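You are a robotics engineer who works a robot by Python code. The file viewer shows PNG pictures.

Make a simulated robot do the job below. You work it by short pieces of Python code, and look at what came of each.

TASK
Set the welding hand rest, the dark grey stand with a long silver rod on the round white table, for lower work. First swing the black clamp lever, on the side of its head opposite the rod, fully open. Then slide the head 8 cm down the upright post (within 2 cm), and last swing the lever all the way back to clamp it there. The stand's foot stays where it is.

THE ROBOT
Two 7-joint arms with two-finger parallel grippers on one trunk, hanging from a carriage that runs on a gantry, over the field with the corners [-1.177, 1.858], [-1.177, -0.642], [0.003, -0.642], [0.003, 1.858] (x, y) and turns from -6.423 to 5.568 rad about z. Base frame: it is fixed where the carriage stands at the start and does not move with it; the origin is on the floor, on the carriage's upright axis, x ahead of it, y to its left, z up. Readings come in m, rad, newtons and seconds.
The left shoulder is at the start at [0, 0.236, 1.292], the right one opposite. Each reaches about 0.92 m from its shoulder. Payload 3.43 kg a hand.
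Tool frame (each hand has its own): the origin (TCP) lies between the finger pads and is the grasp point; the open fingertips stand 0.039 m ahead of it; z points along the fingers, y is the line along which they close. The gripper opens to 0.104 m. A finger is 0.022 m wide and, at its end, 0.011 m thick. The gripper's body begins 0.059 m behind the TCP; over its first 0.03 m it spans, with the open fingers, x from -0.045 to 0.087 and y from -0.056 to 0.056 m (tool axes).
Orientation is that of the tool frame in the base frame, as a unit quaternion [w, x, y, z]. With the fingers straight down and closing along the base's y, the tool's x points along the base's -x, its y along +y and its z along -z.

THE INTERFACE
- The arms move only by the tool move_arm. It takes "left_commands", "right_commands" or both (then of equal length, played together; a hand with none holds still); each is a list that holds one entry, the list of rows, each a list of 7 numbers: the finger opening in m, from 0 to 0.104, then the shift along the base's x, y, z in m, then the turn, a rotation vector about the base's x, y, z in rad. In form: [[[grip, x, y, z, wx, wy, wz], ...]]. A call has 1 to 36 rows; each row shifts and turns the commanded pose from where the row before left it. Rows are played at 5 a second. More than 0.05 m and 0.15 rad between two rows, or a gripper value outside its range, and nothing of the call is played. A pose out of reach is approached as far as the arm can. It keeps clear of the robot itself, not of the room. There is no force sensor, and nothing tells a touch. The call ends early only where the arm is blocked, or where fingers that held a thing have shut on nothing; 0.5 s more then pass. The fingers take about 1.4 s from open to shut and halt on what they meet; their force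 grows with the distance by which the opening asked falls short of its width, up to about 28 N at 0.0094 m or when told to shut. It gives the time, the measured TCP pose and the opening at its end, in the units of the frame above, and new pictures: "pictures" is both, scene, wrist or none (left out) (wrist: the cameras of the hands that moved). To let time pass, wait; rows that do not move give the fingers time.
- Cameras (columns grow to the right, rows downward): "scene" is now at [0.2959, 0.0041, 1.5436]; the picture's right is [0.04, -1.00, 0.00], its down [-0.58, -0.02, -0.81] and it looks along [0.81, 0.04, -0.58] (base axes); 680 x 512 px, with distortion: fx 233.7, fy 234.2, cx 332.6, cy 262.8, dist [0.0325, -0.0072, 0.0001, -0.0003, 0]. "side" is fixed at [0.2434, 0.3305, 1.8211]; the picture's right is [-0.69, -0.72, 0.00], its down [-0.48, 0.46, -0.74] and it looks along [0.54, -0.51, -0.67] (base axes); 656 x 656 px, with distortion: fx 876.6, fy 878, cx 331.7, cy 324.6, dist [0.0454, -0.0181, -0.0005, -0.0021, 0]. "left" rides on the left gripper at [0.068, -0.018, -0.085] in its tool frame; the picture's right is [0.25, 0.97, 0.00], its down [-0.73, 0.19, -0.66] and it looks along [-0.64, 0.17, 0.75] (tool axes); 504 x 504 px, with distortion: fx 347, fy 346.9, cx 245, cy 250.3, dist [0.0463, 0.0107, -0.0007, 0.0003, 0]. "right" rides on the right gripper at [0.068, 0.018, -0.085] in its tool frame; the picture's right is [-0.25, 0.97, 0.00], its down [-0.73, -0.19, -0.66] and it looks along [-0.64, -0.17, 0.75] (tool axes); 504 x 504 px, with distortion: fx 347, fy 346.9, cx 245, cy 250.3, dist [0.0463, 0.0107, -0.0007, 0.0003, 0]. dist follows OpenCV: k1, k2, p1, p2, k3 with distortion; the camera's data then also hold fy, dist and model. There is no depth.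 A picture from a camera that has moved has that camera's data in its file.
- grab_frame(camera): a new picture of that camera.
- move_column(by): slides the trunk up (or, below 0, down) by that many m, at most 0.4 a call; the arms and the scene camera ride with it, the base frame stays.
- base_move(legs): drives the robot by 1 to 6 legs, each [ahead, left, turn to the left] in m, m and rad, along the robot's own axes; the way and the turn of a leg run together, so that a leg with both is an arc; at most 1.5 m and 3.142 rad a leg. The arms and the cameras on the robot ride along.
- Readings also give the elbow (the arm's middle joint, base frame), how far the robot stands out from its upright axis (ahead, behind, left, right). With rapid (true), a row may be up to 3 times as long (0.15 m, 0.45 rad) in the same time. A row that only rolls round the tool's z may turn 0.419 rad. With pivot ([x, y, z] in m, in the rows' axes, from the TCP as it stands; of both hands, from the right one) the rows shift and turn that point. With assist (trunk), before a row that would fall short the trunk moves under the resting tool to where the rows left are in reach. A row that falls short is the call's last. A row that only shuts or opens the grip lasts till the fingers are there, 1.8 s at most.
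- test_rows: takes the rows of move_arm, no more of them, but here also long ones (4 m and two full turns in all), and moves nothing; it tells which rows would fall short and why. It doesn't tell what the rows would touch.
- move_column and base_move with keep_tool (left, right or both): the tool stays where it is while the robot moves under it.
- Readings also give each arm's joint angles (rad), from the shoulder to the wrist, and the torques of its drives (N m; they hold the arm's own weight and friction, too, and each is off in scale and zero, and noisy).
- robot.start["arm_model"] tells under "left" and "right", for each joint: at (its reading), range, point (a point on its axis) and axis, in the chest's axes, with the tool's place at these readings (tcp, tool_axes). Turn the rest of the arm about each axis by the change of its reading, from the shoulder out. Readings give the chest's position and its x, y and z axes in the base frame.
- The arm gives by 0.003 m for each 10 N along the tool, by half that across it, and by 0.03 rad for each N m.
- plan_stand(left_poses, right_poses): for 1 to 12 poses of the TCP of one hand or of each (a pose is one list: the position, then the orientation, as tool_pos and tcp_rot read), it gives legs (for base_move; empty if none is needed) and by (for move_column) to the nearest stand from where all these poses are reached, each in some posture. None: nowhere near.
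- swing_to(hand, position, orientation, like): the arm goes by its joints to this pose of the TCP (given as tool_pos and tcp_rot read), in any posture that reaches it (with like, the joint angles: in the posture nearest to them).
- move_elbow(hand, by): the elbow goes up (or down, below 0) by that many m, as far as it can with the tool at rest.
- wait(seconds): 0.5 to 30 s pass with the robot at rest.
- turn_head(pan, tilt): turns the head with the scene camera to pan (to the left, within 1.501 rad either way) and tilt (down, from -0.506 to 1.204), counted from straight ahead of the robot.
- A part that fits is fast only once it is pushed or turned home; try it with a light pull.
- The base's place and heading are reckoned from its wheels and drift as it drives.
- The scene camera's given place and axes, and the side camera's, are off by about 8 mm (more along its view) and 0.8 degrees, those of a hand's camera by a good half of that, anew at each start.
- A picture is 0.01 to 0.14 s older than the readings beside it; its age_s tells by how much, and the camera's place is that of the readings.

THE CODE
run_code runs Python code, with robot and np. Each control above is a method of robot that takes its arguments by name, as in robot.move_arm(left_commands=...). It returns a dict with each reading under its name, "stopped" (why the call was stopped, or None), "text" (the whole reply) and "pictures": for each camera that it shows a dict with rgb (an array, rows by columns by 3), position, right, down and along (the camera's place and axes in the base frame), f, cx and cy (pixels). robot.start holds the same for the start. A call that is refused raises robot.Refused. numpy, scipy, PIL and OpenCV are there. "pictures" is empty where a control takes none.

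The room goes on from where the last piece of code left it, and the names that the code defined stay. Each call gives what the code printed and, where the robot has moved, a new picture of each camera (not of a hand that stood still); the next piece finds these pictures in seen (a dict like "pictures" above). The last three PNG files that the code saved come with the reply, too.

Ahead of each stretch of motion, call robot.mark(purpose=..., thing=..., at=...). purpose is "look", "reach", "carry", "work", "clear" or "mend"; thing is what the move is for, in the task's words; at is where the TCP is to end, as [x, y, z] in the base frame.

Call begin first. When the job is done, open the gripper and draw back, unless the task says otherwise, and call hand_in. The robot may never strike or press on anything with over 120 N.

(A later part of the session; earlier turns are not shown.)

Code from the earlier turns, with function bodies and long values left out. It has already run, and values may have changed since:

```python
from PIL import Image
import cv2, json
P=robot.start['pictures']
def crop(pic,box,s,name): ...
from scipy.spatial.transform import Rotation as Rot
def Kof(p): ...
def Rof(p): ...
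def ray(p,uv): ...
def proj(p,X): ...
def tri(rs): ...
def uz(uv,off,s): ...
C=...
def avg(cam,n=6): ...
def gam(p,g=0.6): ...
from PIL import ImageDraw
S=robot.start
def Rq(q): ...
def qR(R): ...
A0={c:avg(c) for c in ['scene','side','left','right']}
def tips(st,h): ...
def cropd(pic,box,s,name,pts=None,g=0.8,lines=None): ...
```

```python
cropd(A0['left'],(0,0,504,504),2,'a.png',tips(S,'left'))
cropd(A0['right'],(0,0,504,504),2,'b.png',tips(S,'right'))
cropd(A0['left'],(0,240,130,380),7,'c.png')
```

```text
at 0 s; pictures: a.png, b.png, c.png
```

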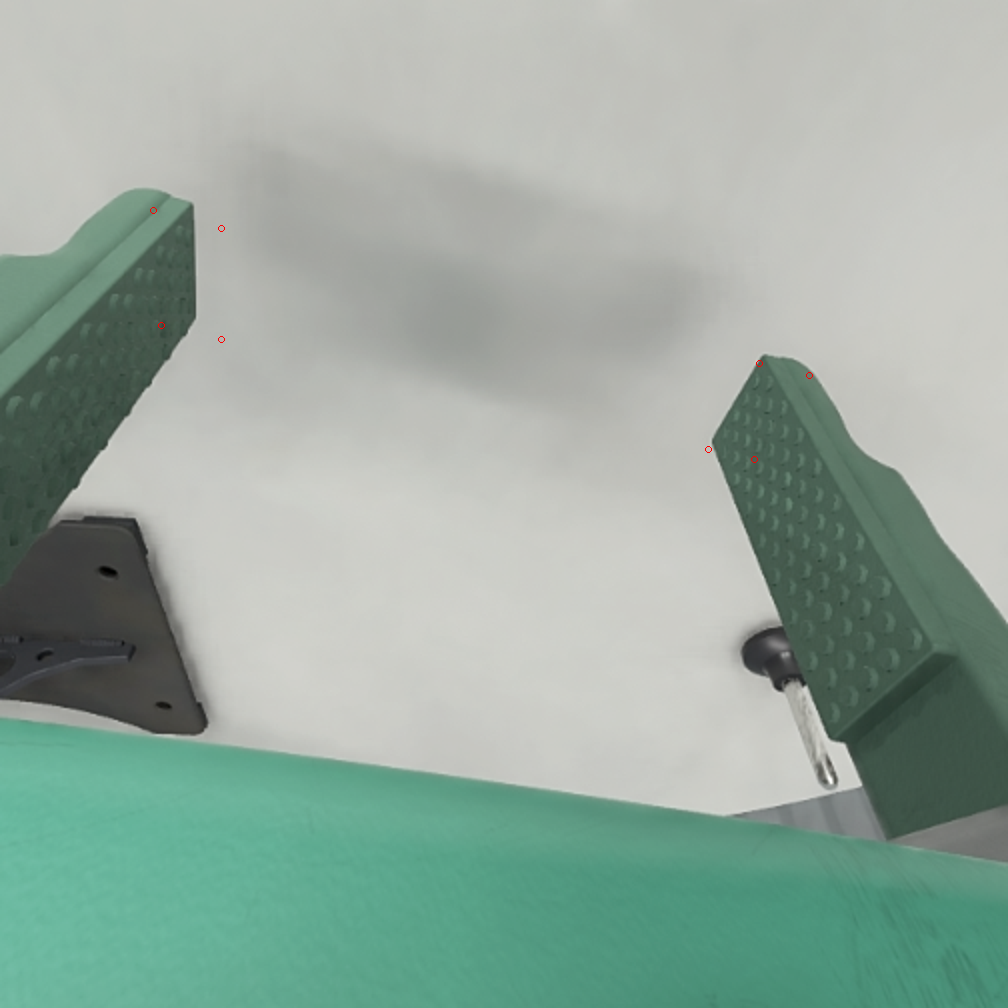

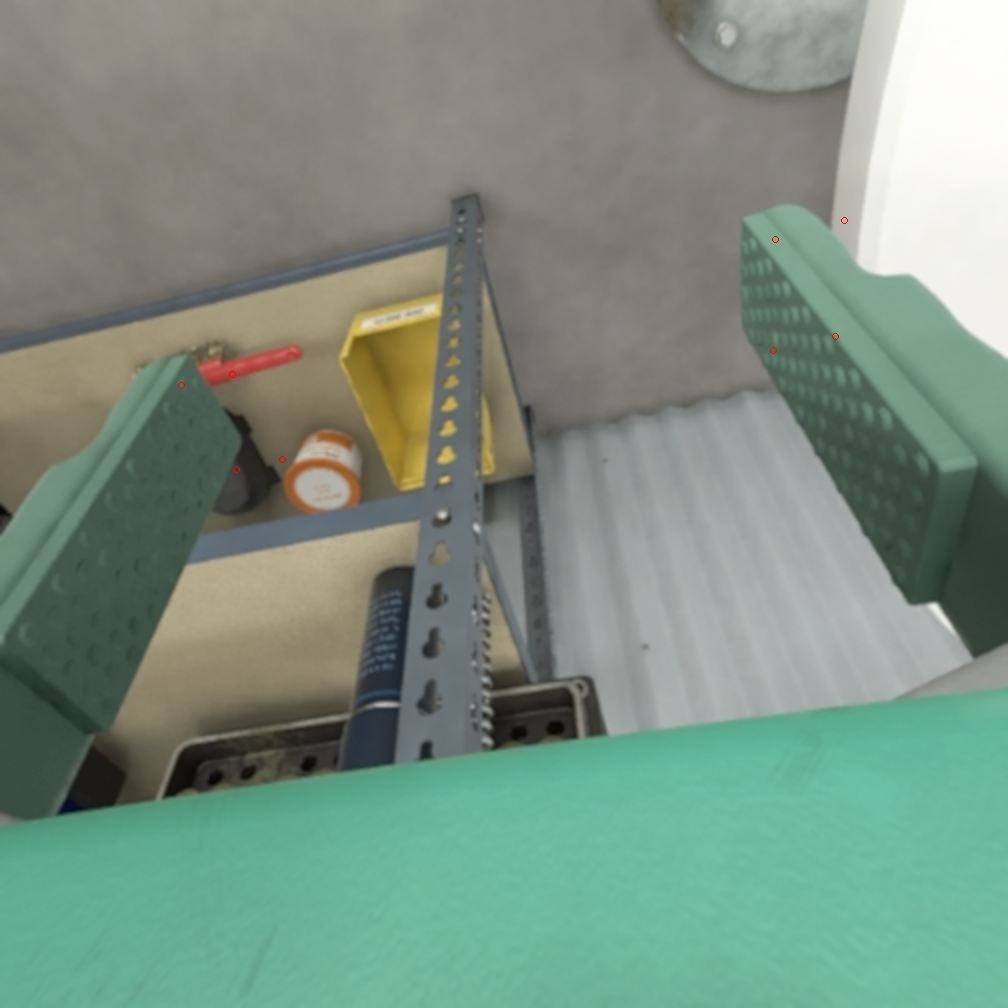

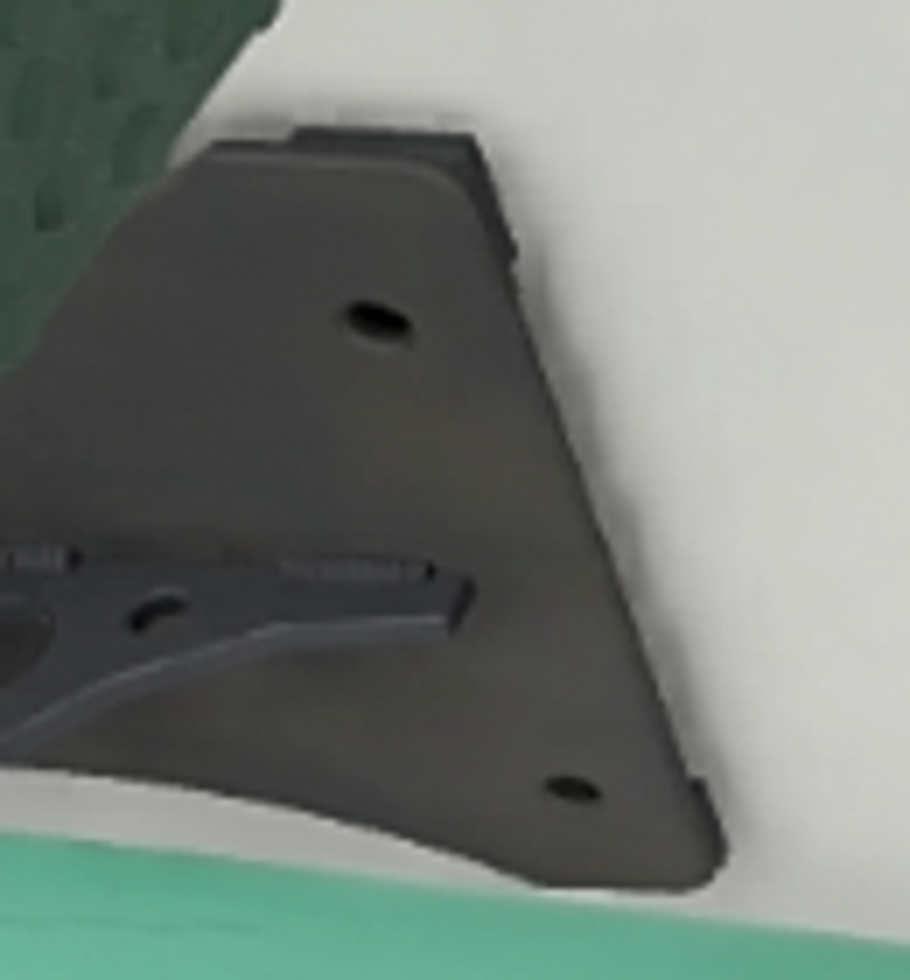

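```python
from scipy.optimize import least_squares
CAMS=['scene','side','left','right']
def corr(p,c):
    R=Rof(p); U,_,Vt=np.linalg.svd(R);R=U@Vt
    q=dict(p); q['position']=np.array(p['position'])+R@c[:3]; R2=R@Rot.from_rotvec(c[3:]).as_matrix()
    q['right'],q['down'],q['along']=R2.T; return q
obs=[] # (name, cam, pic, uv, sigma)
def ob(n,cam,uv,off,s,pic=None,sg=0.6): obs.append((n,cam,pic if pic is not None else A0[cam],np.array(uz(uv,off,s)),sg))
for k,(a,b) in C.items():
    sg=1.2 if k in('tip','hub','thumb','topNR','cornerNR') else .6
    ob(k,'scene',a,(260,240),7,sg=sg*.7); ob(k,'side',b,(70,340),4,sg=sg)
D={'st1':((215,165),(82,147)),'st2':((143,240),(49,239)),'st3':((263,323),(179,265)),'st4':((296,382),(224,305)),'st5':((212,433),(169,386)),'st6':((173,370),(113,341)),
'sk1':((252,677),(284,572)),'sk2':((297,714),(326,583)),'m1':((554,371),(477,233)),'m2':((468,540),(452,383)),'m3':((683,339),(557,179)),'m4':((634,483),(563,292)),'m5':((680,230),(532,106)),
'cy1':((464,915),(570,672)),'cy2':((605,922),(656,617)),'rv1':((768,997),(860,620)),'rv2':((700,960),(812,622)),'scr':((990,915),(922,494))}
for k,(a,b) in D.items(): ob(k,'scene',a,(340,150),6,sg=.5); ob(k,'side',b,(0,0),2,sg=.7)
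E={'an1':((585,467),(1141,390)),'an2':((415,586),(1096,511)),'an3':((577,558),(1151,437)),'lb1':((113,515),(951,573)),'lb2':((377,501),(1065,474)),'sp1':((703,768),(1219,517))}
for k,(a,b) in E.items(): ob(k,'scene',a,(480,220),5,sg=.6); ob(k,'side',b,(0,0),2,sg=.7)
ob('hFL','left',(572,788),(0,240),7); ob('hNL','left',(378,321),(0,240),7); ob('hNL','scene',(307,987),(260,240),7)
ob('rv3','right',(442,516),(0,0),2); ob('rv3','side',(826,984),(0,0),2)
ob('brush','right',(296,353),(0,0),2,sg=1.5); ob('brush','side',(911,1087),(0,0),2,sg=1.5)
ob('wdot','right',(645,647),(0,0),2,sg=1); ob('wdot','scene',(806,592),(260,240),7,sg=50)
# tool points: (cam,pic,uv,sigma,(pos,R,w),sx,sy,t)
tobs=[]
def tob(cam,uv,off,s,st,h,sx,sy,t,pic=None,sg=1.): tobs.append((cam,pic if pic is not None else A0[cam],np.array(uz(uv,off,s)),sg,(np.array(st[h+'_tool_pos']),Rq(st[h+'_tcp_rot']),st[h+'_gripper_width']/2),sx,sy,t))
for uv,sx,sy in(((193,203),1,-1),((196,318),-1,-1),((765,354),1,1),((712,441),-1,1)): tob('left',uv,(0,0),2,S,'left',sx,sy,0,sg=2)
for uv,sx,sy in(((188,355),1,-1),((242,440),-1,-1),((743,218),1,1),((742,328),-1,1)): tob('right',uv,(0,0),2,S,'right',sx,sy,0,sg=2)
tob('side',(755,383),(480,470),8,S,'right',1,-1,0)
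tob('side',(265,870),(480,470),8,S,'right',1,1,.010)
tob('side',(143,772),(480,470),8,S,'right',-1,1,.010)
tob('scene',(238,795),(410,395),12,S,'right',1,1,0,sg=.7)
tob('scene',(143,635),(410,395),12,S,'right',-1,1,.010)
tob('scene',(618,790),(220,375),12,S,'left',1,-1,0,sg=.7)
tob('scene',(705,655),(220,375),12,S,'left',-1,-1,.010)
obs=[o for o in obs if o[0]!='wdot']
def solve(extra=None,verbose=True):
    names=sorted({o[0] for o in obs})
    X0=[tri([ray(o[2],o[3]) for o in obs if o[0]==n])[0] for n in names]
    def unpack(x): return {c:x[6*i:6*i+6] for i,c in enumerate(CAMS)},x[24:26],dict(zip(names,x[26:].reshape(-1,3)))
    def res(x):
        cc,f,X=unpack(x); r=[]; cache={}
        def cp(cam,p):
            if id(p) not in cache: cache[id(p)]=corr(p,cc[cam])
            return cache[id(p)]
        for n,cam,p,uv,sg in obs: r+=list((proj(cp(cam,p),X[n])[0]-uv)/sg)
        for cam,p,uv,sg,(pos,R,w),sx,sy,t in tobs: r+=list((proj(cp(cam,p),pos+R@np.array([sx*.011,sy*(w+t+f[1]),.039+f[0]]))[0]-uv)/sg)
        for c in CAMS:
            k=1 if c in('scene','side') else .55
            r+=list(cc[c]/(k*np.array([.008,.008,.012,.014,.014,.014])))
        r+=[f[0]/.003,f[1]/.001]
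        zs=[X[k][2] for k in('hNR','hFR','hFL','hNL')]; r+=list((np.array(zs)-np.mean(zs))/.001)
        r+=list((X['rv1'][:2]-X['rv3'][:2])/.002)
        if extra: r+=list(extra(X))
        return np.array(r)
    s=least_squares(res,np.r_[np.zeros(26),np.ravel(X0)],loss='soft_l1',x_scale=.01)
    cc,f,X=unpack(s.x); r=res(s.x)
    if verbose:
        print('cost',s.cost,f)
        for c in CAMS: print(c,cc[c])
        for i,o in enumerate(obs):
            if np.abs(r[2*i:2*i+2]).max()>1.7: print('  big',o[0],o[1],r[2*i:2*i+2]*o[4])
        print((r[2*len(obs):2*len(obs)+2*len(tobs)].reshape(-1,2)).round(1).tolist())
    return cc,f,X
cc,ff,X=solve()
for k,v in X.items(): print(k,v)
```

```text
cost 15.666926777459466 [0.0003 0.0009]
scene [ 0.0022 -0.0099  0.0116  0.0167  0.0037 -0.0181]
side [ 0.0025  0.0029  0.0042 -0.0038  0.0002  0.0035]
left [ 0.0012  0.0012  0.0055 -0.002   0.0051 -0.0063]
right [ 0.006   0.0032  0.0012 -0.0019  0.0085 -0.0015]
[[0.1, -0.5], [-0.1, 0.7], [-0.0, -0.4], [-0.3, 0.2], [0.1, -0.2], [0.2, 0.5], [-0.4, -0.6], [0.2, 0.5], [0.2, -0.0], [0.2, 0.3], [-0.5, -0.2], [0.0, -0.2], [-0.3, -1.0], [-0.4, 0.7], [-0.0, -0.4]]
an1 [ 0.7682 -0.6424  1.1121]
an2 [ 0.7671 -0.6122  1.0201]
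an3 [ 0.7887 -0.71    1.0267]
bolt [0.6886 0.0583 1.2448]
brush [ 0.8374 -0.5982  0.2213]
cornerNR [ 0.6605 -0.0591  0.9155]
cy1 [ 1.0283 -0.3177  0.8737]
cy2 [ 1.029  -0.412   0.8737]
fbolt [0.6845 0.0231 0.9481]
h1 [0.6974 0.1134 1.2464]
hFL [0.7321 0.1032 0.9183]
hFR [ 0.7577 -0.0286  0.9184]
hNL [0.6531 0.088  0.9183]
hNR [ 0.6784 -0.0435  0.9184]
hub [ 0.7015 -0.0036  1.2154]
lb1 [ 0.7657 -0.4363  1.0631]
lb2 [ 0.7669 -0.5593  1.0818]
m1 [ 1.0767 -0.2987  1.2447]
m2 [ 1.1016 -0.2845  1.1232]
m3 [ 1.0567 -0.3525  1.2715]
m4 [ 1.0556 -0.3517  1.1882]
m5 [ 1.0515 -0.3309  1.3302]
posttop [0.7056 0.0307 1.2664]
rv1 [ 0.7626 -0.3389  1.083 ]
rv2 [ 0.7842 -0.3179  1.081 ]
rv3 [ 0.7622 -0.3397  0.7068]
scr [ 0.8073 -0.4501  1.099 ]
sk1 [ 1.2192 -0.1903  0.9344]
sk2 [ 1.2326 -0.2329  0.8906]
sp1 [ 0.8969 -1.1002  0.6794]
st1 [ 1.2294 -0.1164  1.3114]
st2 [ 1.2183 -0.0757  1.2681]
st3 [ 1.2248 -0.1606  1.2139]
st4 [ 1.2258 -0.188   1.172 ]
st5 [ 1.2258 -0.1348  1.1303]
st6 [ 1.2305 -0.1051  1.1766]
thumb [0.7163 0.1449 1.2586]
tip [ 0.7016 -0.0075  1.1456]
topNR [0.6933 0.0163 1.2631]
at 0 s; pictures: none, as the robot has not moved
```

```python
def cp(p,cam): return corr(p,cc[cam])
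B0={c:cp(A0[c],c) for c in CAMS}
def hit(p,uv,p0,n):
    o,d=ray(p,uv); return o+d*np.dot(np.array(p0)-o,n)/np.dot(d,n)
print('knob',hit(B0['left'],(385,325),[0,0,.92],[0,0,1]),hit(B0['left'],(414,392),[0,0,.915],[0,0,1]))
cropd(A0['scene'],(110,250,360,320),5,'a.png')
cropd(A0['side'],(0,350,280,570),5,'b.png',g=.6)
# plane through side camera and rod, plane through scene camera and rod
def plane(p,a,b):
    o,d1=ray(p,a);_,d2=ray(p,b);n=np.cross(d1,d2);return o,n/np.linalg.norm(n)
```

```text
knob [0.6325 0.3256 0.92  ] [0.725 0.41  0.915]
at 0 s; pictures: a.png, b.png
```

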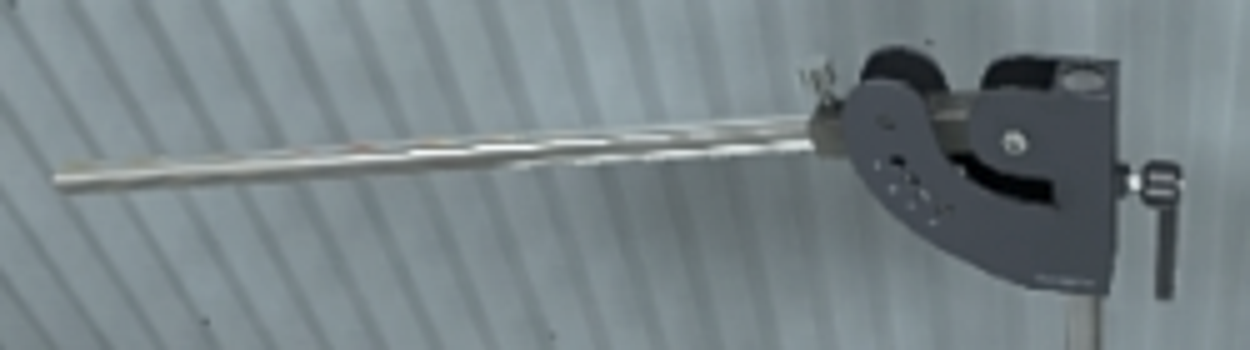

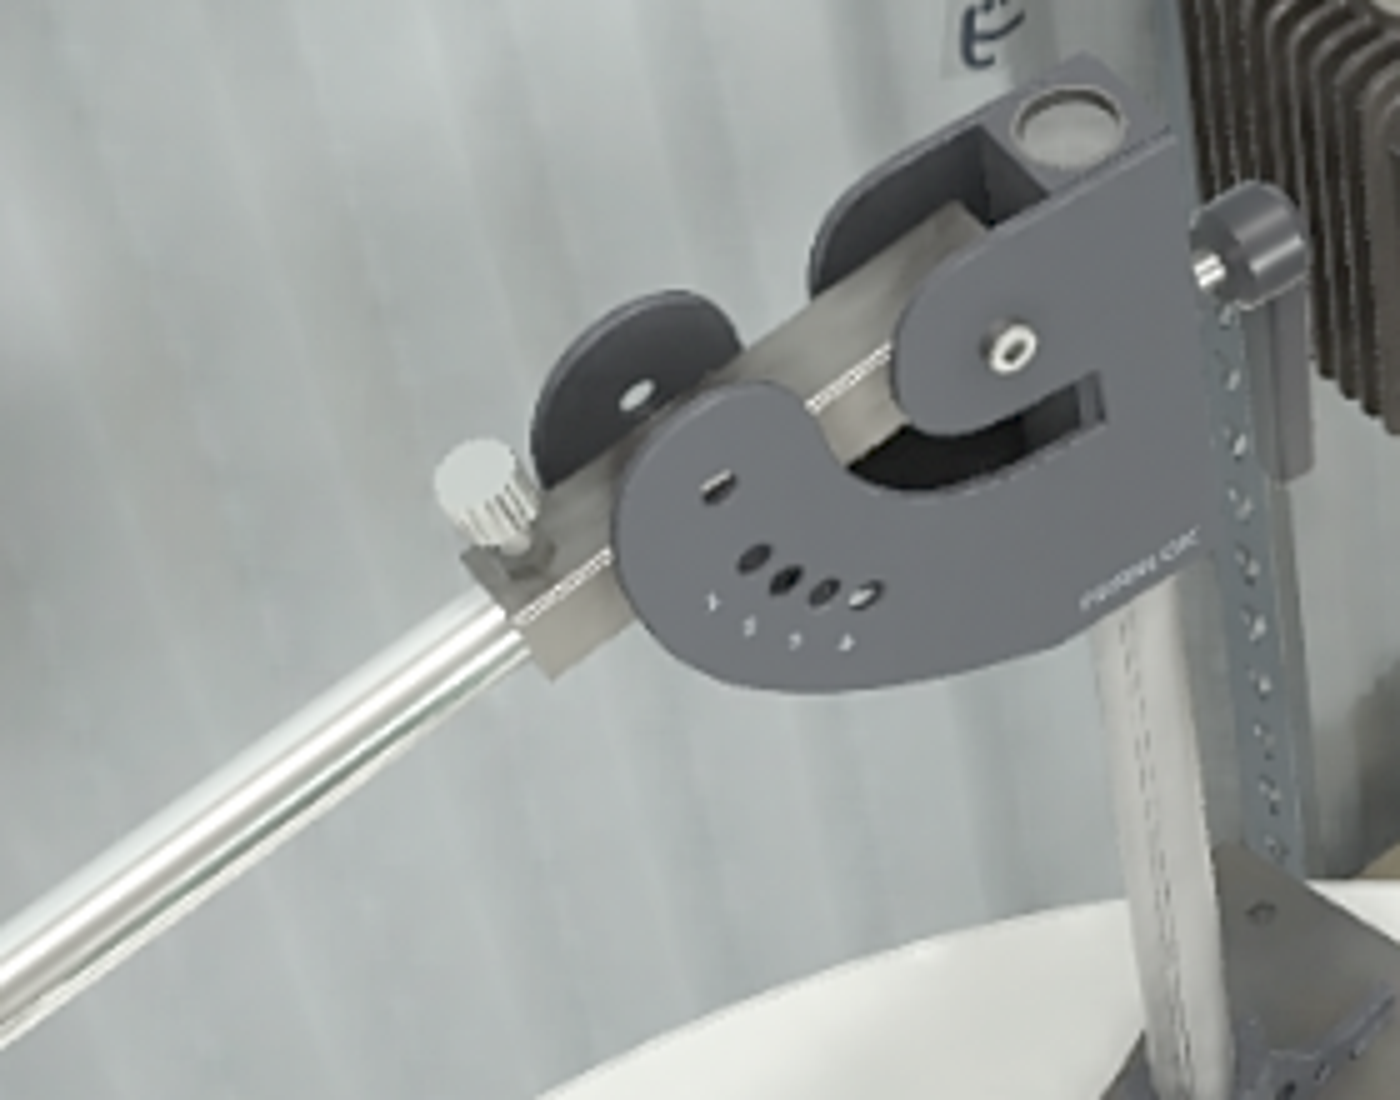

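```python
o1,n1=plane(B0['scene'],uz((55,181),(110,250),5),uz((805,133),(110,250),5))
o2,n2=plane(B0['side'],uz((0,990),(0,350),5),uz((500,628),(0,350),5))
d=np.cross(n1,n2);d/=np.linalg.norm(d);d*=np.sign(d[1]);print('rod dir',d,np.degrees(np.arctan2(d[0],d[1])))
sd=lambda uv:uz(uv,(0,350),5)
top=[hit(B0['side'],sd(uv),[0,0,1.2655],[0,0,1]) for uv in[(1175,140),(985,238),(1082,52),(900,150),(1069,128),(1011,130),(1127,125),(980,125),(1045,190)]]
for t in top: print(t)
e=top[1]-top[0];print(np.degrees(np.arctan2(e[0],e[1])));e=top[3]-top[2];print(np.degrees(np.arctan2(e[0],e[1])))
yaw=np.arctan2(d[0],d[1])
U=np.array([np.sin(yaw),np.cos(yaw),0]);N=np.array([np.cos(yaw),-np.sin(yaw),0]);Z=np.array([0,0,1.])
O=np.array([.7055,.0303,0])
def H(n,u,z): return O+n*N+u*U+z*Z
def toH(p): p=np.array(p)-O; return np.array([p@N,p@U,p@Z])
for t in top: print(toH(t))
for k in('bolt','h1','hub','tip','thumb','topNR'): print(k,toH(X[k]))
print('rod end',toH(hit(B0['scene'],uz((55,181),(110,250),5),O,N)))
def ortho(p,n0,name,u0=.17,u1=-.07,z0=1.30,z1=1.12,s=5000,g=.6):
    us=np.arange(u0,u1,-1/s);zs=np.arange(z0,z1,-1/s);uu,zz=np.meshgrid(us,zs)
    Pt=O+n0*N+uu.reshape(-1,1)*U+zz.reshape(-1,1)*Z
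    Xc=(Pt-p['position'])@Rof(p);x=Xc[:,0]/Xc[:,2];y=Xc[:,1]/Xc[:,2];k1,k2,p1,p2,_=p['dist'];r2=x*x+y*y;f=1+k1*r2+k2*r2*r2
    mx=(x*f+2*p1*x*y+p2*(r2+2*x*x))*p['f']+p['cx'];my=(y*f+p1*(r2+2*y*y)+2*p2*x*y)*p['fy']+p['cy']
    im=Image.fromarray(cv2.remap(gam(p,g),mx.reshape(uu.shape).astype('f'),my.reshape(uu.shape).astype('f'),cv2.INTER_CUBIC));d=ImageDraw.Draw(im)
    for u in np.arange(np.ceil(u1*50)/50,u0,.02):
        for z in np.arange(np.ceil(z1*50)/50,z0,.02):
            x=(u0-u)*s;y=(z0-z)*s;d.line([x-4,y,x+4,y],fill='yellow');d.line([x,y-4,x,y+4],fill='yellow');d.text((x+3,y+3),'%d,%d'%(round(u*1000),round(z*1000)),fill='yellow')
    im.save(name)
ortho(B0['side'],-.015,'a.png');ortho(B0['scene'],-.015,'b.png');ortho(B0['scene'],0,'c.png')
```

```text
rod dir [ 0.0741  0.9799 -0.1853] 4.325084612990195
[0.6916 0.0181 1.2655]
[0.6958 0.0563 1.2655]
[0.7202 0.0162 1.2655]
[0.7229 0.0542 1.2655]
[0.7067 0.0296 1.2655]
[0.7134 0.0373 1.2655]
[0.7003 0.0219 1.2655]
[0.7182 0.0404 1.2655]
[0.6977 0.0419 1.2655]
6.409148847247367
4.108940015099996
[-0.013  -0.0132  1.2655]
[-0.0116  0.0252  1.2655]
[ 0.0157 -0.0129  1.2655]
[0.0156 0.0251 1.2655]
[ 0.0013 -0.0006  1.2655]
[0.0074 0.0075 1.2655]
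[-0.0046 -0.0088  1.2655]
[0.0119 0.0111 1.2655]
[-0.0086  0.011   1.2655]
bolt [-0.019   0.0266  1.2448]
h1 [-0.0144  0.0823  1.2464]
hub [-0.0014 -0.0341  1.2154]
tip [-0.001  -0.038   1.1456]
thumb [0.0021 0.1151 1.2586]
topNR [-0.0111 -0.0149  1.2631]
rod end [-0.      0.5208  1.1494]
at 0 s; pictures: a.png, b.png, c.png
```

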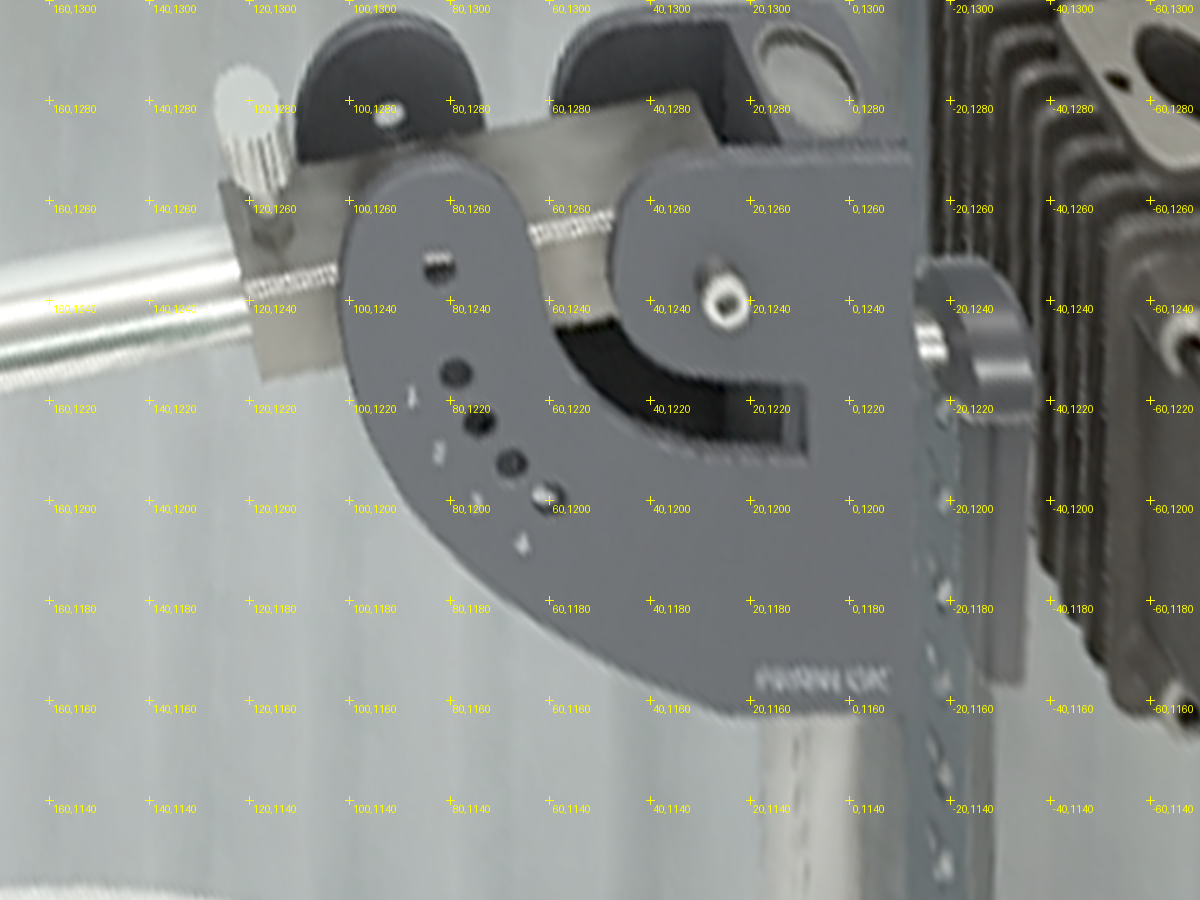

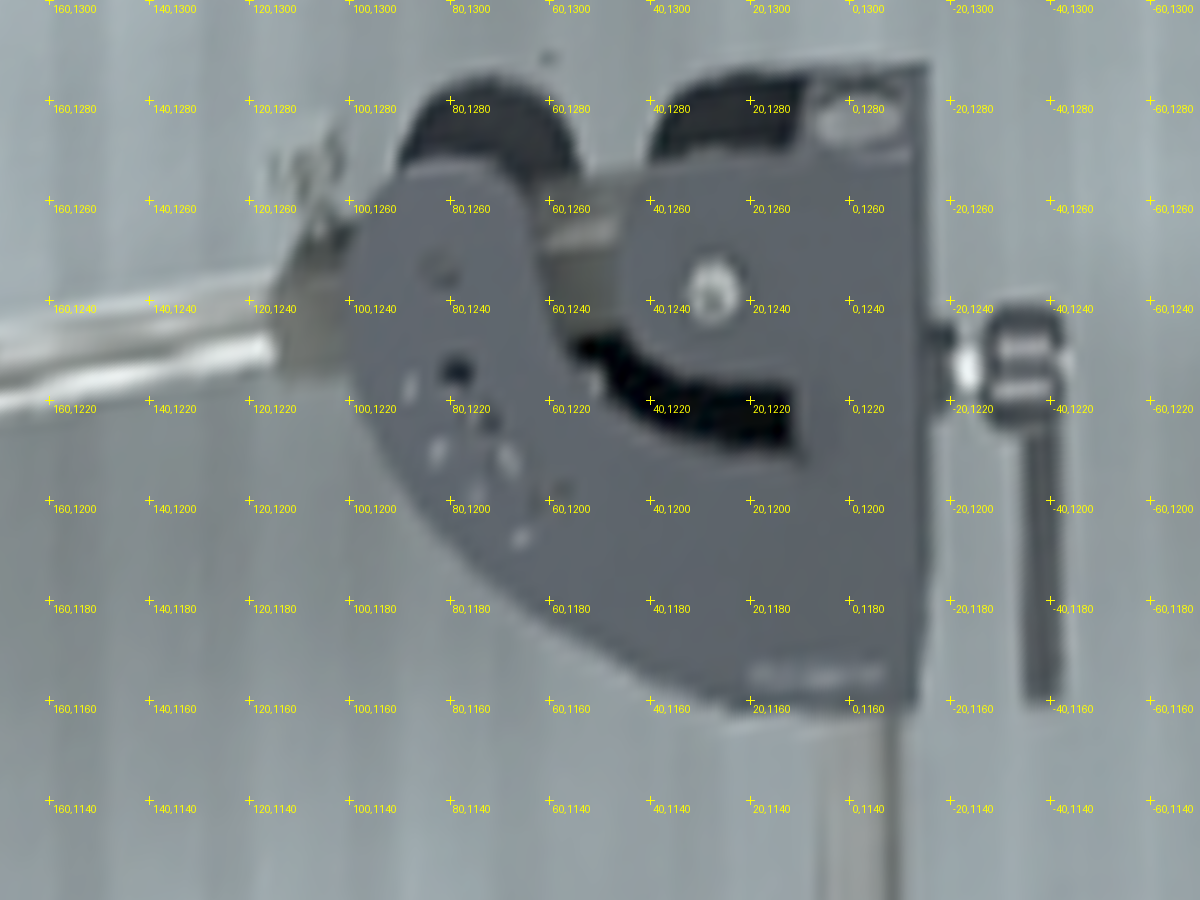

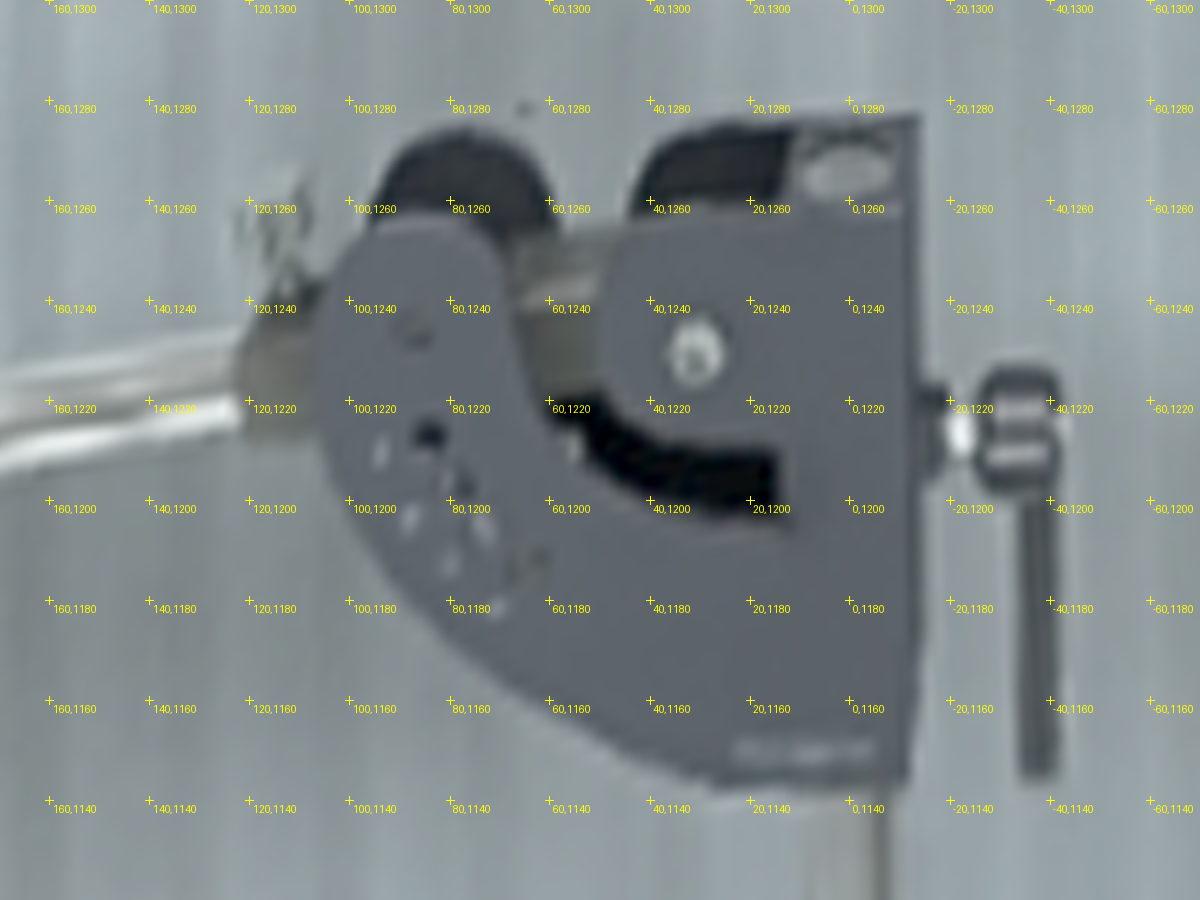

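```python
AM=S['arm_model']
def fk(h,q):
    m=AM[h];R=np.eye(3);t=np.zeros(3);pts=[]
    for i in range(7):
        a=np.array(m['axis'][i]);a=a/np.linalg.norm(a);p=np.array(m['point'][i]);pts.append(R@p+t)
        Ri=Rot.from_rotvec(a*(q[i]-m['at'][i])).as_matrix()
        t=R@(p-Ri@p)+t;R=R@Ri
    return R@np.array(m['tcp'])+t,R@np.array(m['tool_axes']).T,np.array(pts)
def Rz(a): return Rot.from_rotvec([0,0,a]).as_matrix()
def ik(h,p,R,q0,chest,th):
    pc=Rz(-th)@(p-chest);Rc=Rz(-th)@R;lo,hi=np.array(AM[h]['range']).T
    def r(q):
        a,b,_=fk(h,q);return np.r_[(a-pc)*10,Rot.from_matrix(b@Rc.T).as_rotvec(),.003*(q-q0)]
    s=least_squares(r,np.clip(q0,lo+1e-4,hi-1e-4),bounds=(lo,hi));return s.x,np.linalg.norm(s.fun[:6])
HUBZ=1.214;RG=.045;UL=-.038;CZ=.024
def lever_pose(phi,dz=0,camup=1,wn=-.075,wz=0.0,back=0):
    # phi>0: the tip swings away from the robot (+N)
    e=-Z*np.cos(phi)+N*np.sin(phi);c=H(0,UL,HUBZ+dz)+RG*e
    v=RG*e-wn*N-wz*Z;L=.2145+CZ;z=(v+U*np.sqrt(L*L-v@v))/L
    x=-camup*e;x=x-z*(x@z);x/=np.linalg.norm(x)
    return c-(CZ+back)*z,np.stack([x,np.cross(z,x),z],1)
def head_pose(a,dz=0,cam=1,back=0,u=.079,z0=1.229):
    z=-Z*np.cos(a)-U*np.sin(a);x=cam*(Z*np.sin(a)-U*np.cos(a))
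    return H(0,u,z0+dz)-back*z,np.stack([x,np.cross(z,x),z],1)
def interp(A,B,n):
    rv=Rot.from_matrix(B[1]@A[1].T).as_rotvec()
    return [(A[0]+(B[0]-A[0])*t,Rot.from_rotvec(rv*t).as_matrix()@A[1]) for t in np.arange(1,n+1)/n]
def pose(st,h): return np.array(st[h+'_tool_pos']),Rq(st[h+'_tcp_rot'])
th=np.radians(-13);ch=np.array([0,0,1.292])
def follow(h,ps,q,ch=ch,th=th):
    for p,R in ps: q,e=ik(h,p,R,q,ch,th)
    return q,e
for cam in(1,-1):
  for a in(15,30,40):
    p0,R0=pose(S,'left');q,e=follow('left',interp((Rz(th)@p0,Rz(th)@R0),head_pose(np.radians(a),cam=cam),8),np.array(S['left_joint angles']))
    w=fk('left',q)[2];print('L',cam,a,q,round(e,4),np.linalg.norm(w[5]-w[1]))
for cu in(1,-1):
    p0,R0=pose(S,'right');q0,e=follow('right',interp((Rz(th)@p0,Rz(th)@R0),lever_pose(0,camup=cu),10),np.array(S['right_joint angles']))
    w=fk('right',q0)[2];print('R',cu,q0,round(e,4),np.linalg.norm(w[5]-w[1]))
    for sg in(1,-1):
        q=q0
        for ph in(45,90,135,180):
            q,e=follow('right',[lever_pose(np.radians(sg*ph),camup=cu)],q);print('   ',sg*ph,q,round(e,4))
```

```text
L 1 15 [ 0.1121  1.6759 -0.2267  0.5237  2.0382  2.8623  3.002 ] 0.547 0.7027602459207781
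L 1 30 [ 0.1892  1.6824 -0.2276  0.4616  2.3189  2.8623  3.002 ] 0.5735 0.704582983599993
L 1 40 [ 0.234   1.6744 -0.2277  0.4239  2.4966  2.8623  3.002 ] 0.5874 0.7053508383202298
L -1 15 [0.1285 1.2923 0.4625 0.244  2.3564 2.608  0.6394] 0.0 0.6812320573100505
L -1 30 [0.2062 1.2237 0.4287 0.3605 2.6461 2.6071 0.688 ] 0.0 0.6778304090766957
L -1 40 [0.2519 1.1874 0.3768 0.4437 2.8623 2.575  0.7479] 0.0 0.6766244146877273
R 1 [-0.2607  1.4897 -0.228   0.6036  2.8623  2.6044  3.002 ] 1.6694 0.6995386523403921
    45 [-0.3424  1.4653 -0.228   0.7577  2.8623  2.1264  3.002 ] 1.4345
    90 [-0.3951  1.3599 -0.228   0.9877  2.8623  1.8202  3.002 ] 1.1295
    135 [-0.4534  1.0927 -0.2278  1.4013  2.8623  1.4416  3.002 ] 0.9421
    180 [-0.518   0.7947 -0.2281  1.6578  2.8623  0.7858  3.002 ] 0.955
    -45 [-0.2239  1.5676 -0.228   0.3435  2.8623  2.8623  3.002 ] 1.8437
    -90 [-0.223   1.7036 -0.228   0.1012  2.8623  2.8623  3.002 ] 2.329
    -135 [-0.22    1.7944 -0.2767  0.0349  2.8623  2.8623  3.002 ] 3.0125
    -180 [-0.518   0.7946 -0.2279  1.6577  2.8623  0.7858  3.002 ] 0.955
R -1 [-0.4327  1.069  -0.2278  1.3577  2.8623  1.6943  2.0524] 0.8003 0.6150077586831904
    45 [-0.47    0.9861 -0.2281  1.4064  2.8623  1.2834  1.7165] 0.7619
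    90 [-0.5005  0.8741 -0.2279  1.4437  2.8623  0.7188  1.4282] 0.7599
    135 [-0.2534  1.1674 -0.3437  1.0265  1.8631 -1.1569  2.8976] 0.0
    180 [-0.2369  1.1511 -0.3228  1.0266  2.0228 -1.3286  2.1706] 0.0
    -45 [-0.3943  1.1551 -0.2278  1.2949  2.8623  2.0234  2.4661] 0.8707
    -90 [-0.3628  1.2663 -0.228   1.1836  2.8623  2.2382  3.002 ] 0.9809
    -135 [-0.298   1.5177 -0.2279  0.7551  2.8623  2.5375  3.002 ] 1.2622
    -180 [-0.2239  1.578  -0.228   0.5493  2.8623  2.8623  3.002 ] 1.75
at 0 s; pictures: none, as the robot has not moved
```

```python
def allik(h,pz,ch=ch,th=th):
    out=[]
    for q5 in(-2,0,2):
      for q6 in(-1.7,1.7):
        for q7 in(-2,0,2):
            q,e=ik(h,*pz,np.array([0,1.0,.3,.7,q5,q6,q7]),ch,th)
            if e<1e-3 and not any(np.abs(q[4:]-o[4:]).max()<.7 for o in out): out.append(q)
    return out
for cam in(1,-1):
  for a in(0,15,30,45):
    for q in allik('left',head_pose(np.radians(a),cam=cam)): print('L',cam,a,q)
for ph in(-135,-90,-45,0,45,90,135,180):
    for q in allik('right',lever_pose(np.radians(ph))): print('R',ph,q)
```

```text
L 1 0 [ 0.0455  1.4123  0.4687  0.0349  0.9635 -2.4728  2.6404]
L 1 0 [ 0.0455  1.3644  0.2326  0.4605  1.858   2.8481 -2.7484]
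L 1 15 [ 0.1286  1.3416  0.547   0.0349  1.2248 -2.4513  2.6351]
L 1 15 [ 0.1285  1.3194  0.2149  0.5517  2.1422  2.8623 -2.7007]
L 1 30 [ 0.2062  1.2732  0.5943  0.0349  1.4693 -2.4098  2.6121]
L 1 30 [ 0.2062  1.224   0.4241  0.3666  2.6434  2.6108 -2.4555]
L 1 45 [ 0.2724  1.2072  0.6137  0.0349  1.7    -2.3573  2.5727]
L -1 0 [ 0.0455  1.4123  0.4687  0.0349  0.9635 -2.4728 -0.5012]
L -1 0 [0.0455 1.4123 0.4685 0.0349 2.1781 2.4724 0.7133]
L -1 15 [ 0.1286  1.3416  0.547   0.0349  1.2248 -2.4513 -0.5064]
L -1 15 [0.1285 1.3194 0.2149 0.5517 2.1422 2.8623 0.4409]
L -1 30 [ 0.2062  1.2732  0.5943  0.0349  1.4693 -2.4098 -0.5295]
L -1 30 [ 0.2062  1.3741 -0.0746  0.8119  2.4524  2.8548  0.5287]
L -1 45 [ 0.2724  1.2072  0.6137  0.0349  1.7    -2.3573 -0.5689]
R -135 [-0.2213  0.9438  0.1135  0.7819 -1.9562  1.5376  0.593 ]
R -135 [-0.2211  0.9066  0.2158  0.7015  2.0915 -1.5388 -1.6627]
R -90 [-0.2149  0.8328  0.5247  0.3875 -2.1033  1.6571 -0.322 ]
R -90 [-0.2148  0.9163  0.1836  0.7304  2.0227 -1.6615 -2.3766]
R -45 [-0.2213  0.8958  0.2483  0.6738 -2.253   1.6266 -1.0031]
R -45 [-0.2211  0.8339  0.5819  0.3033  1.8735 -1.6028  3.002 ]
R 0 [-0.237   0.9063  0.2308  0.6804 -2.2913  1.4577 -1.6522]
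R 0 [-0.2368  0.8469  0.625   0.2185  1.7199 -1.4136  2.1824]
R 45 [-0.2535  0.8808  0.3393  0.5698 -2.2013  1.2399 -2.343 ]
R 45 [-0.2534  0.8761  0.3586  0.5503  1.6282 -1.2381  1.4784]
R 90 [-0.2606  0.8997  0.6885  0.0349 -1.9055  1.0954  2.9104]
R 90 [-0.2604  0.9261  0.1982  0.692   1.6971 -1.1205  0.6061]
R 135 [-0.2535  0.8948  0.6946  0.0349 -1.7663  1.1712  1.992 ]
R 135 [-0.2534  0.8832  0.3299  0.5791  1.9013 -1.1566 -0.3135]
R 180 [-0.2371  0.9334  0.1528  0.7443 -1.8547  1.3313  1.3961]
R 180 [-0.2369  0.901   0.2471  0.6665  2.0433 -1.333  -1.0138]
at 0 s; pictures: none, as the robot has not moved
```

```python
th=np.radians(-14)
LP=lambda dz=0,back=0: head_pose(np.radians(20),dz=dz,cam=-1,back=back,u=.068,z0=1.227)
RP=lambda ph,dz=0,back=0: lever_pose(np.radians(ph),dz=dz,camup=-1,wn=-.08,wz=0.0,back=back)
def pl(pz,t=0): return list(Rz(-t)@pz[0])+qR(Rz(-t)@pz[1])
Ls=[LP(),LP(-.08),LP(0,.03)];Rs=[RP(p,dz) for p in(-90,0,90,180) for dz in(0,-.08)]
print(robot.plan_stand(left_poses=[pl(p,th) for p in Ls],right_poses=[pl(p,th) for p in Rs])['text'])
print(robot.plan_stand(left_poses=[pl(p) for p in Ls],right_poses=[pl(p) for p in Rs])['text'])
for h,ps,sy in(('left',Ls,1),('right',Rs,-1)):
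    print([round(np.linalg.norm(p-.2145*R[:,2]-ch-Rz(th)@[0,.236*sy,0]),3) for p,R in ps])
# obstacle cloud
def cloud(dz=0):
    pts=[]
    poly=np.array([(-.012,1.268),(.035,1.268),(.083,1.268),(.1,1.255),(.1,1.225),(.088,1.198),(.06,1.174),(.025,1.158),(-.012,1.158)],'f')
    for u in np.arange(-.012,.103,.003):
        for z in np.arange(1.158,1.2685,.003):
            if cv2.pointPolygonTest(poly*1000,(float(u*1000),float(z*1000)),True)>=-1: pts+=[H(n,u,z+dz) for n in(-.0145,0,.0145)]
    for u in np.arange(.1,.525,.004):
        for a in np.arange(0,6.28,.78): pts.append(H(.009*np.cos(a),u,1.247-(u-.027)*.189+.009*np.sin(a)+dz))
    for a in np.arange(0,6.28,.78):
        pts.append(H(.007*np.cos(a),.115+.007*np.sin(a),1.26+dz))
        for z in np.arange(.92,1.267,.005): pts.append(H(.009*np.cos(a),.009*np.sin(a),z))
    return np.array(pts)
ST=cloud()
LV=np.array([H(n,u,z) for n in(-.006,.006) for u in(-.034,-.042) for z in np.arange(1.148,1.21,.003)]+[H(.0105*np.cos(a),u,HUBZ+.0105*np.sin(a)) for a in np.arange(0,6.28,.5) for u in(-.026,-.042)])
SH=np.array([[x,y,z] for x,y in((.762,-.317),(.762,-.36),(.80,-.317)) for z in np.arange(.8,1.7,.01)]+[[.762,y,z] for y in np.arange(-.9,-.317,.01) for z in(1.06,1.1,1.46)])
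def boxd(Pt,lo,hi): return np.linalg.norm(np.maximum(np.maximum(np.array(lo)-Pt,Pt-np.array(hi)),0),axis=1).min()
def clear(pz,w,Pt):
    Q=(Pt-pz[0])@pz[1]
    f=min(boxd(Q,[-.011,w/2,-.059],[.011,w/2+.012,.039]),boxd(Q,[-.011,-w/2-.012,-.059],[.011,-w/2,.039]))
    b=boxd(Q,[-.045,-.056,-.12],[.087,.056,-.059]); wr=boxd(Q,[0,0,-.23],[0,0,-.17])-.065
    return np.array([f,b,wr])
qs=np.array(S['right_joint angles'])
def fkw(h,q,ch=ch,th=th):
    p,R,_=fk(h,q);return Rz(th)@p+ch,Rz(th)@R
qg,e=ik('right',*RP(0,0,.05),np.array([-.24,.9,.23,.68,1.75,-1.4,-.96]),ch,th);print(qg,e)
for tgt in(qg,np.array([-.05,.1,.6,1.2,1.8,-1.0,-1.0])):
    for t in np.linspace(0,1,11):
        pz=fkw('right',qs+(tgt-qs)*t);print(round(t,1),pz[0],pz[1][:,2],clear(pz,.104,SH).min().round(3),clear(pz,.104,np.r_[ST,LV]).min().round(3))
```

```text
legs: None
by: None
legs: None
by: None
[np.float64(0.676), np.float64(0.664), np.float64(0.682)]
[np.float64(0.667), np.float64(0.681), np.float64(0.668), np.float64(0.682), np.float64(0.67), np.float64(0.684), np.float64(0.668), np.float64(0.682)]
[-0.187   0.7788  0.3337  0.7826  1.7147 -1.5393 -0.7167] 4.772174597378238e-06
0.0 [ 0.4263 -0.3564  0.9997] [-0.0012  0.0012 -1.    ] 0.27 0.37
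0.1 [ 0.4521 -0.4309  1.0119] [ 0.0343 -0.3733 -0.9271] 0.251 0.351
0.2 [ 0.497  -0.4879  1.0528] [ 0.1595 -0.6702 -0.7249] 0.205 0.332
0.3 [ 0.5556 -0.5144  1.1131] [ 0.3506 -0.8281 -0.4374] 0.136 0.316
0.4 [ 0.6194 -0.5032  1.1797] [ 0.5677 -0.8137 -0.1247] 0.101 0.302
0.5 [ 0.6781 -0.4546  1.239 ] [ 0.7634 -0.6285  0.1492] 0.062 0.289
0.6 [ 0.7217 -0.3766  1.2792] [ 0.8921 -0.3092  0.3294] 0.0 0.237
0.7 [ 0.7432 -0.283   1.2927] [0.9212 0.0796 0.3809] 0.022 0.185
0.8 [ 0.7398 -0.1908  1.2776] [0.8381 0.4588 0.2951] 0.054 0.133
0.9 [ 0.7139 -0.1168  1.238 ] [0.6544 0.7506 0.0911] 0.098 0.052
1.0 [ 0.6727 -0.0738  1.183 ] [ 0.4041  0.8951 -0.1887] 0.116 0.054
0.0 [ 0.4263 -0.3564  0.9997] [-0.0012  0.0012 -1.    ] 0.27 0.37
0.1 [ 0.4347 -0.4238  1.0015] [ 0.0223 -0.3243 -0.9457] 0.266 0.363
0.2 [ 0.457  -0.4805  1.0246] [ 0.1116 -0.6001 -0.7921] 0.242 0.357
0.3 [ 0.4908 -0.5175  1.0637] [ 0.2552 -0.7849 -0.5646] 0.201 0.353
0.4 [ 0.5316 -0.5289  1.1109] [ 0.4324 -0.8506 -0.2993] 0.156 0.351
0.5 [ 0.5735 -0.5124  1.1575] [ 0.6159 -0.787  -0.0367] 0.122 0.35
0.6 [ 0.6102 -0.4702  1.1951] [ 0.7762 -0.6031  0.1836] 0.104 0.327
0.7 [ 0.6358 -0.4078  1.2168] [ 0.8861 -0.3262  0.3292] 0.078 0.296
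0.8 [ 0.6461 -0.3343  1.218 ] [0.9252 0.0026 0.3795] 0.057 0.247
0.9 [ 0.6388 -0.2602  1.1976] [0.8834 0.3343 0.3284] 0.062 0.191
1.0 [ 0.6144 -0.196   1.1575] [0.7631 0.6192 0.185 ] 0.123 0.143
at 0 s; pictures: scene, side
```

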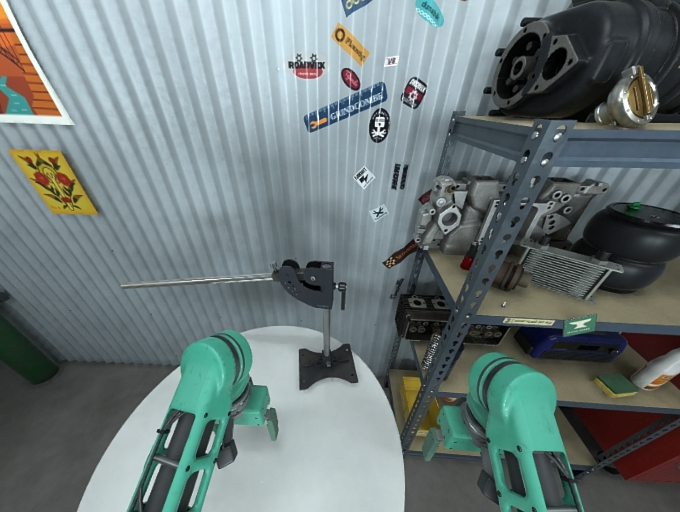

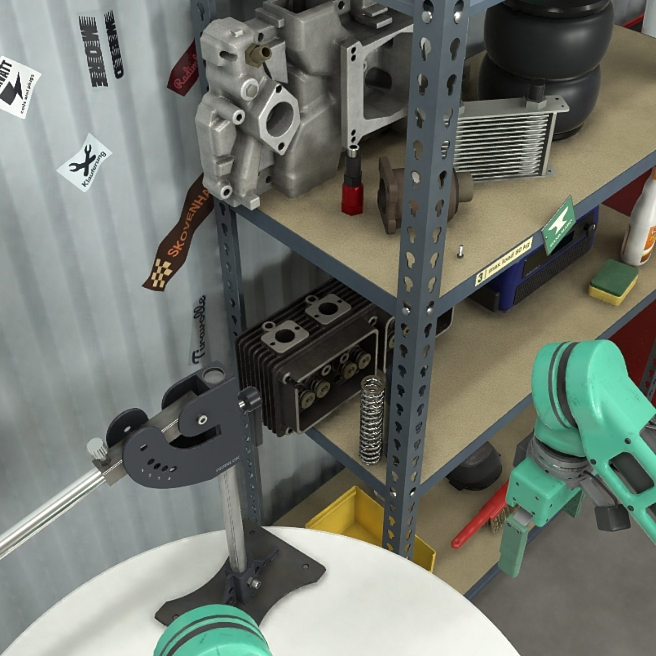

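```python
import time
def ps_(L=None,R=None,t=th):
    kw={}
    if L: kw['left_poses']=[pl(p,t) for p in L]
    if R: kw['right_poses']=[pl(p,t) for p in R]
    return robot.plan_stand(**kw)['text'].replace('\n',' ')
t0=time.time()
for p in Ls: print('L',ps_(L=[p]))
for p in Rs: print('R',ps_(R=[p]))
print(time.time()-t0)
def rows(start,poses,g):
    out=[];p,R=start
    gs=np.broadcast_to(g,len(poses))
    for (p2,R2),gi in zip(poses,gs):
        out.append([float(gi)]+[float(v) for v in p2-p]+[float(v) for v in Rot.from_matrix(R2@R.T).as_rotvec()]);p,R=p2,R2
    return out
def tf(pz,t): return Rz(-t)@pz[0],Rz(-t)@pz[1]
r=robot.test_rows(left_commands=[rows(pose(S,'left'),[tf(p,th) for p in Ls],.104)]);print(r['text'],r.keys())
r=robot.test_rows(right_commands=[rows(pose(S,'right'),[tf(RP(0,0,.05),th)],.104)]);print(r['text'])
```

```text
L legs: [[0.0, 0.0, -0.524]] by: 0.1
L legs: [[0.0, 0.0, -0.524]] by: 0.0
L legs: [[0.0, 0.0, -0.524]] by: 0.1
R legs: [[0.0, 0.0, 0.524]] by: 0.0
R legs: [[0.0, 0.0, 0.524]] by: 0.0
R legs: [[0.0, 0.0, 0.524]] by: 0.0
R legs: [[0.0, 0.0, 0.524]] by: 0.0
R legs: [[0.0, 0.0, 0.524]] by: 0.0
R legs: [[0.0, 0.0, 0.524]] by: 0.0
R legs: [[0.0, 0.0, 0.524]] by: 0.0
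R legs: [[0.0, 0.0, 0.524]] by: 0.0
2.3065450191497803
every row is in reach dict_keys(['stopped', 'text', 'every row is in reach', 'pictures'])
right hand would fall short: row 1 (row 1: joint 5 at its end (1 is at the shoulder); short by 0.223 m and 1.012 rad; another posture of the arm reaches the last pose; with assist the robot looks for a place from which the rows are in reach)
at 0 s; pictures: scene, side
```

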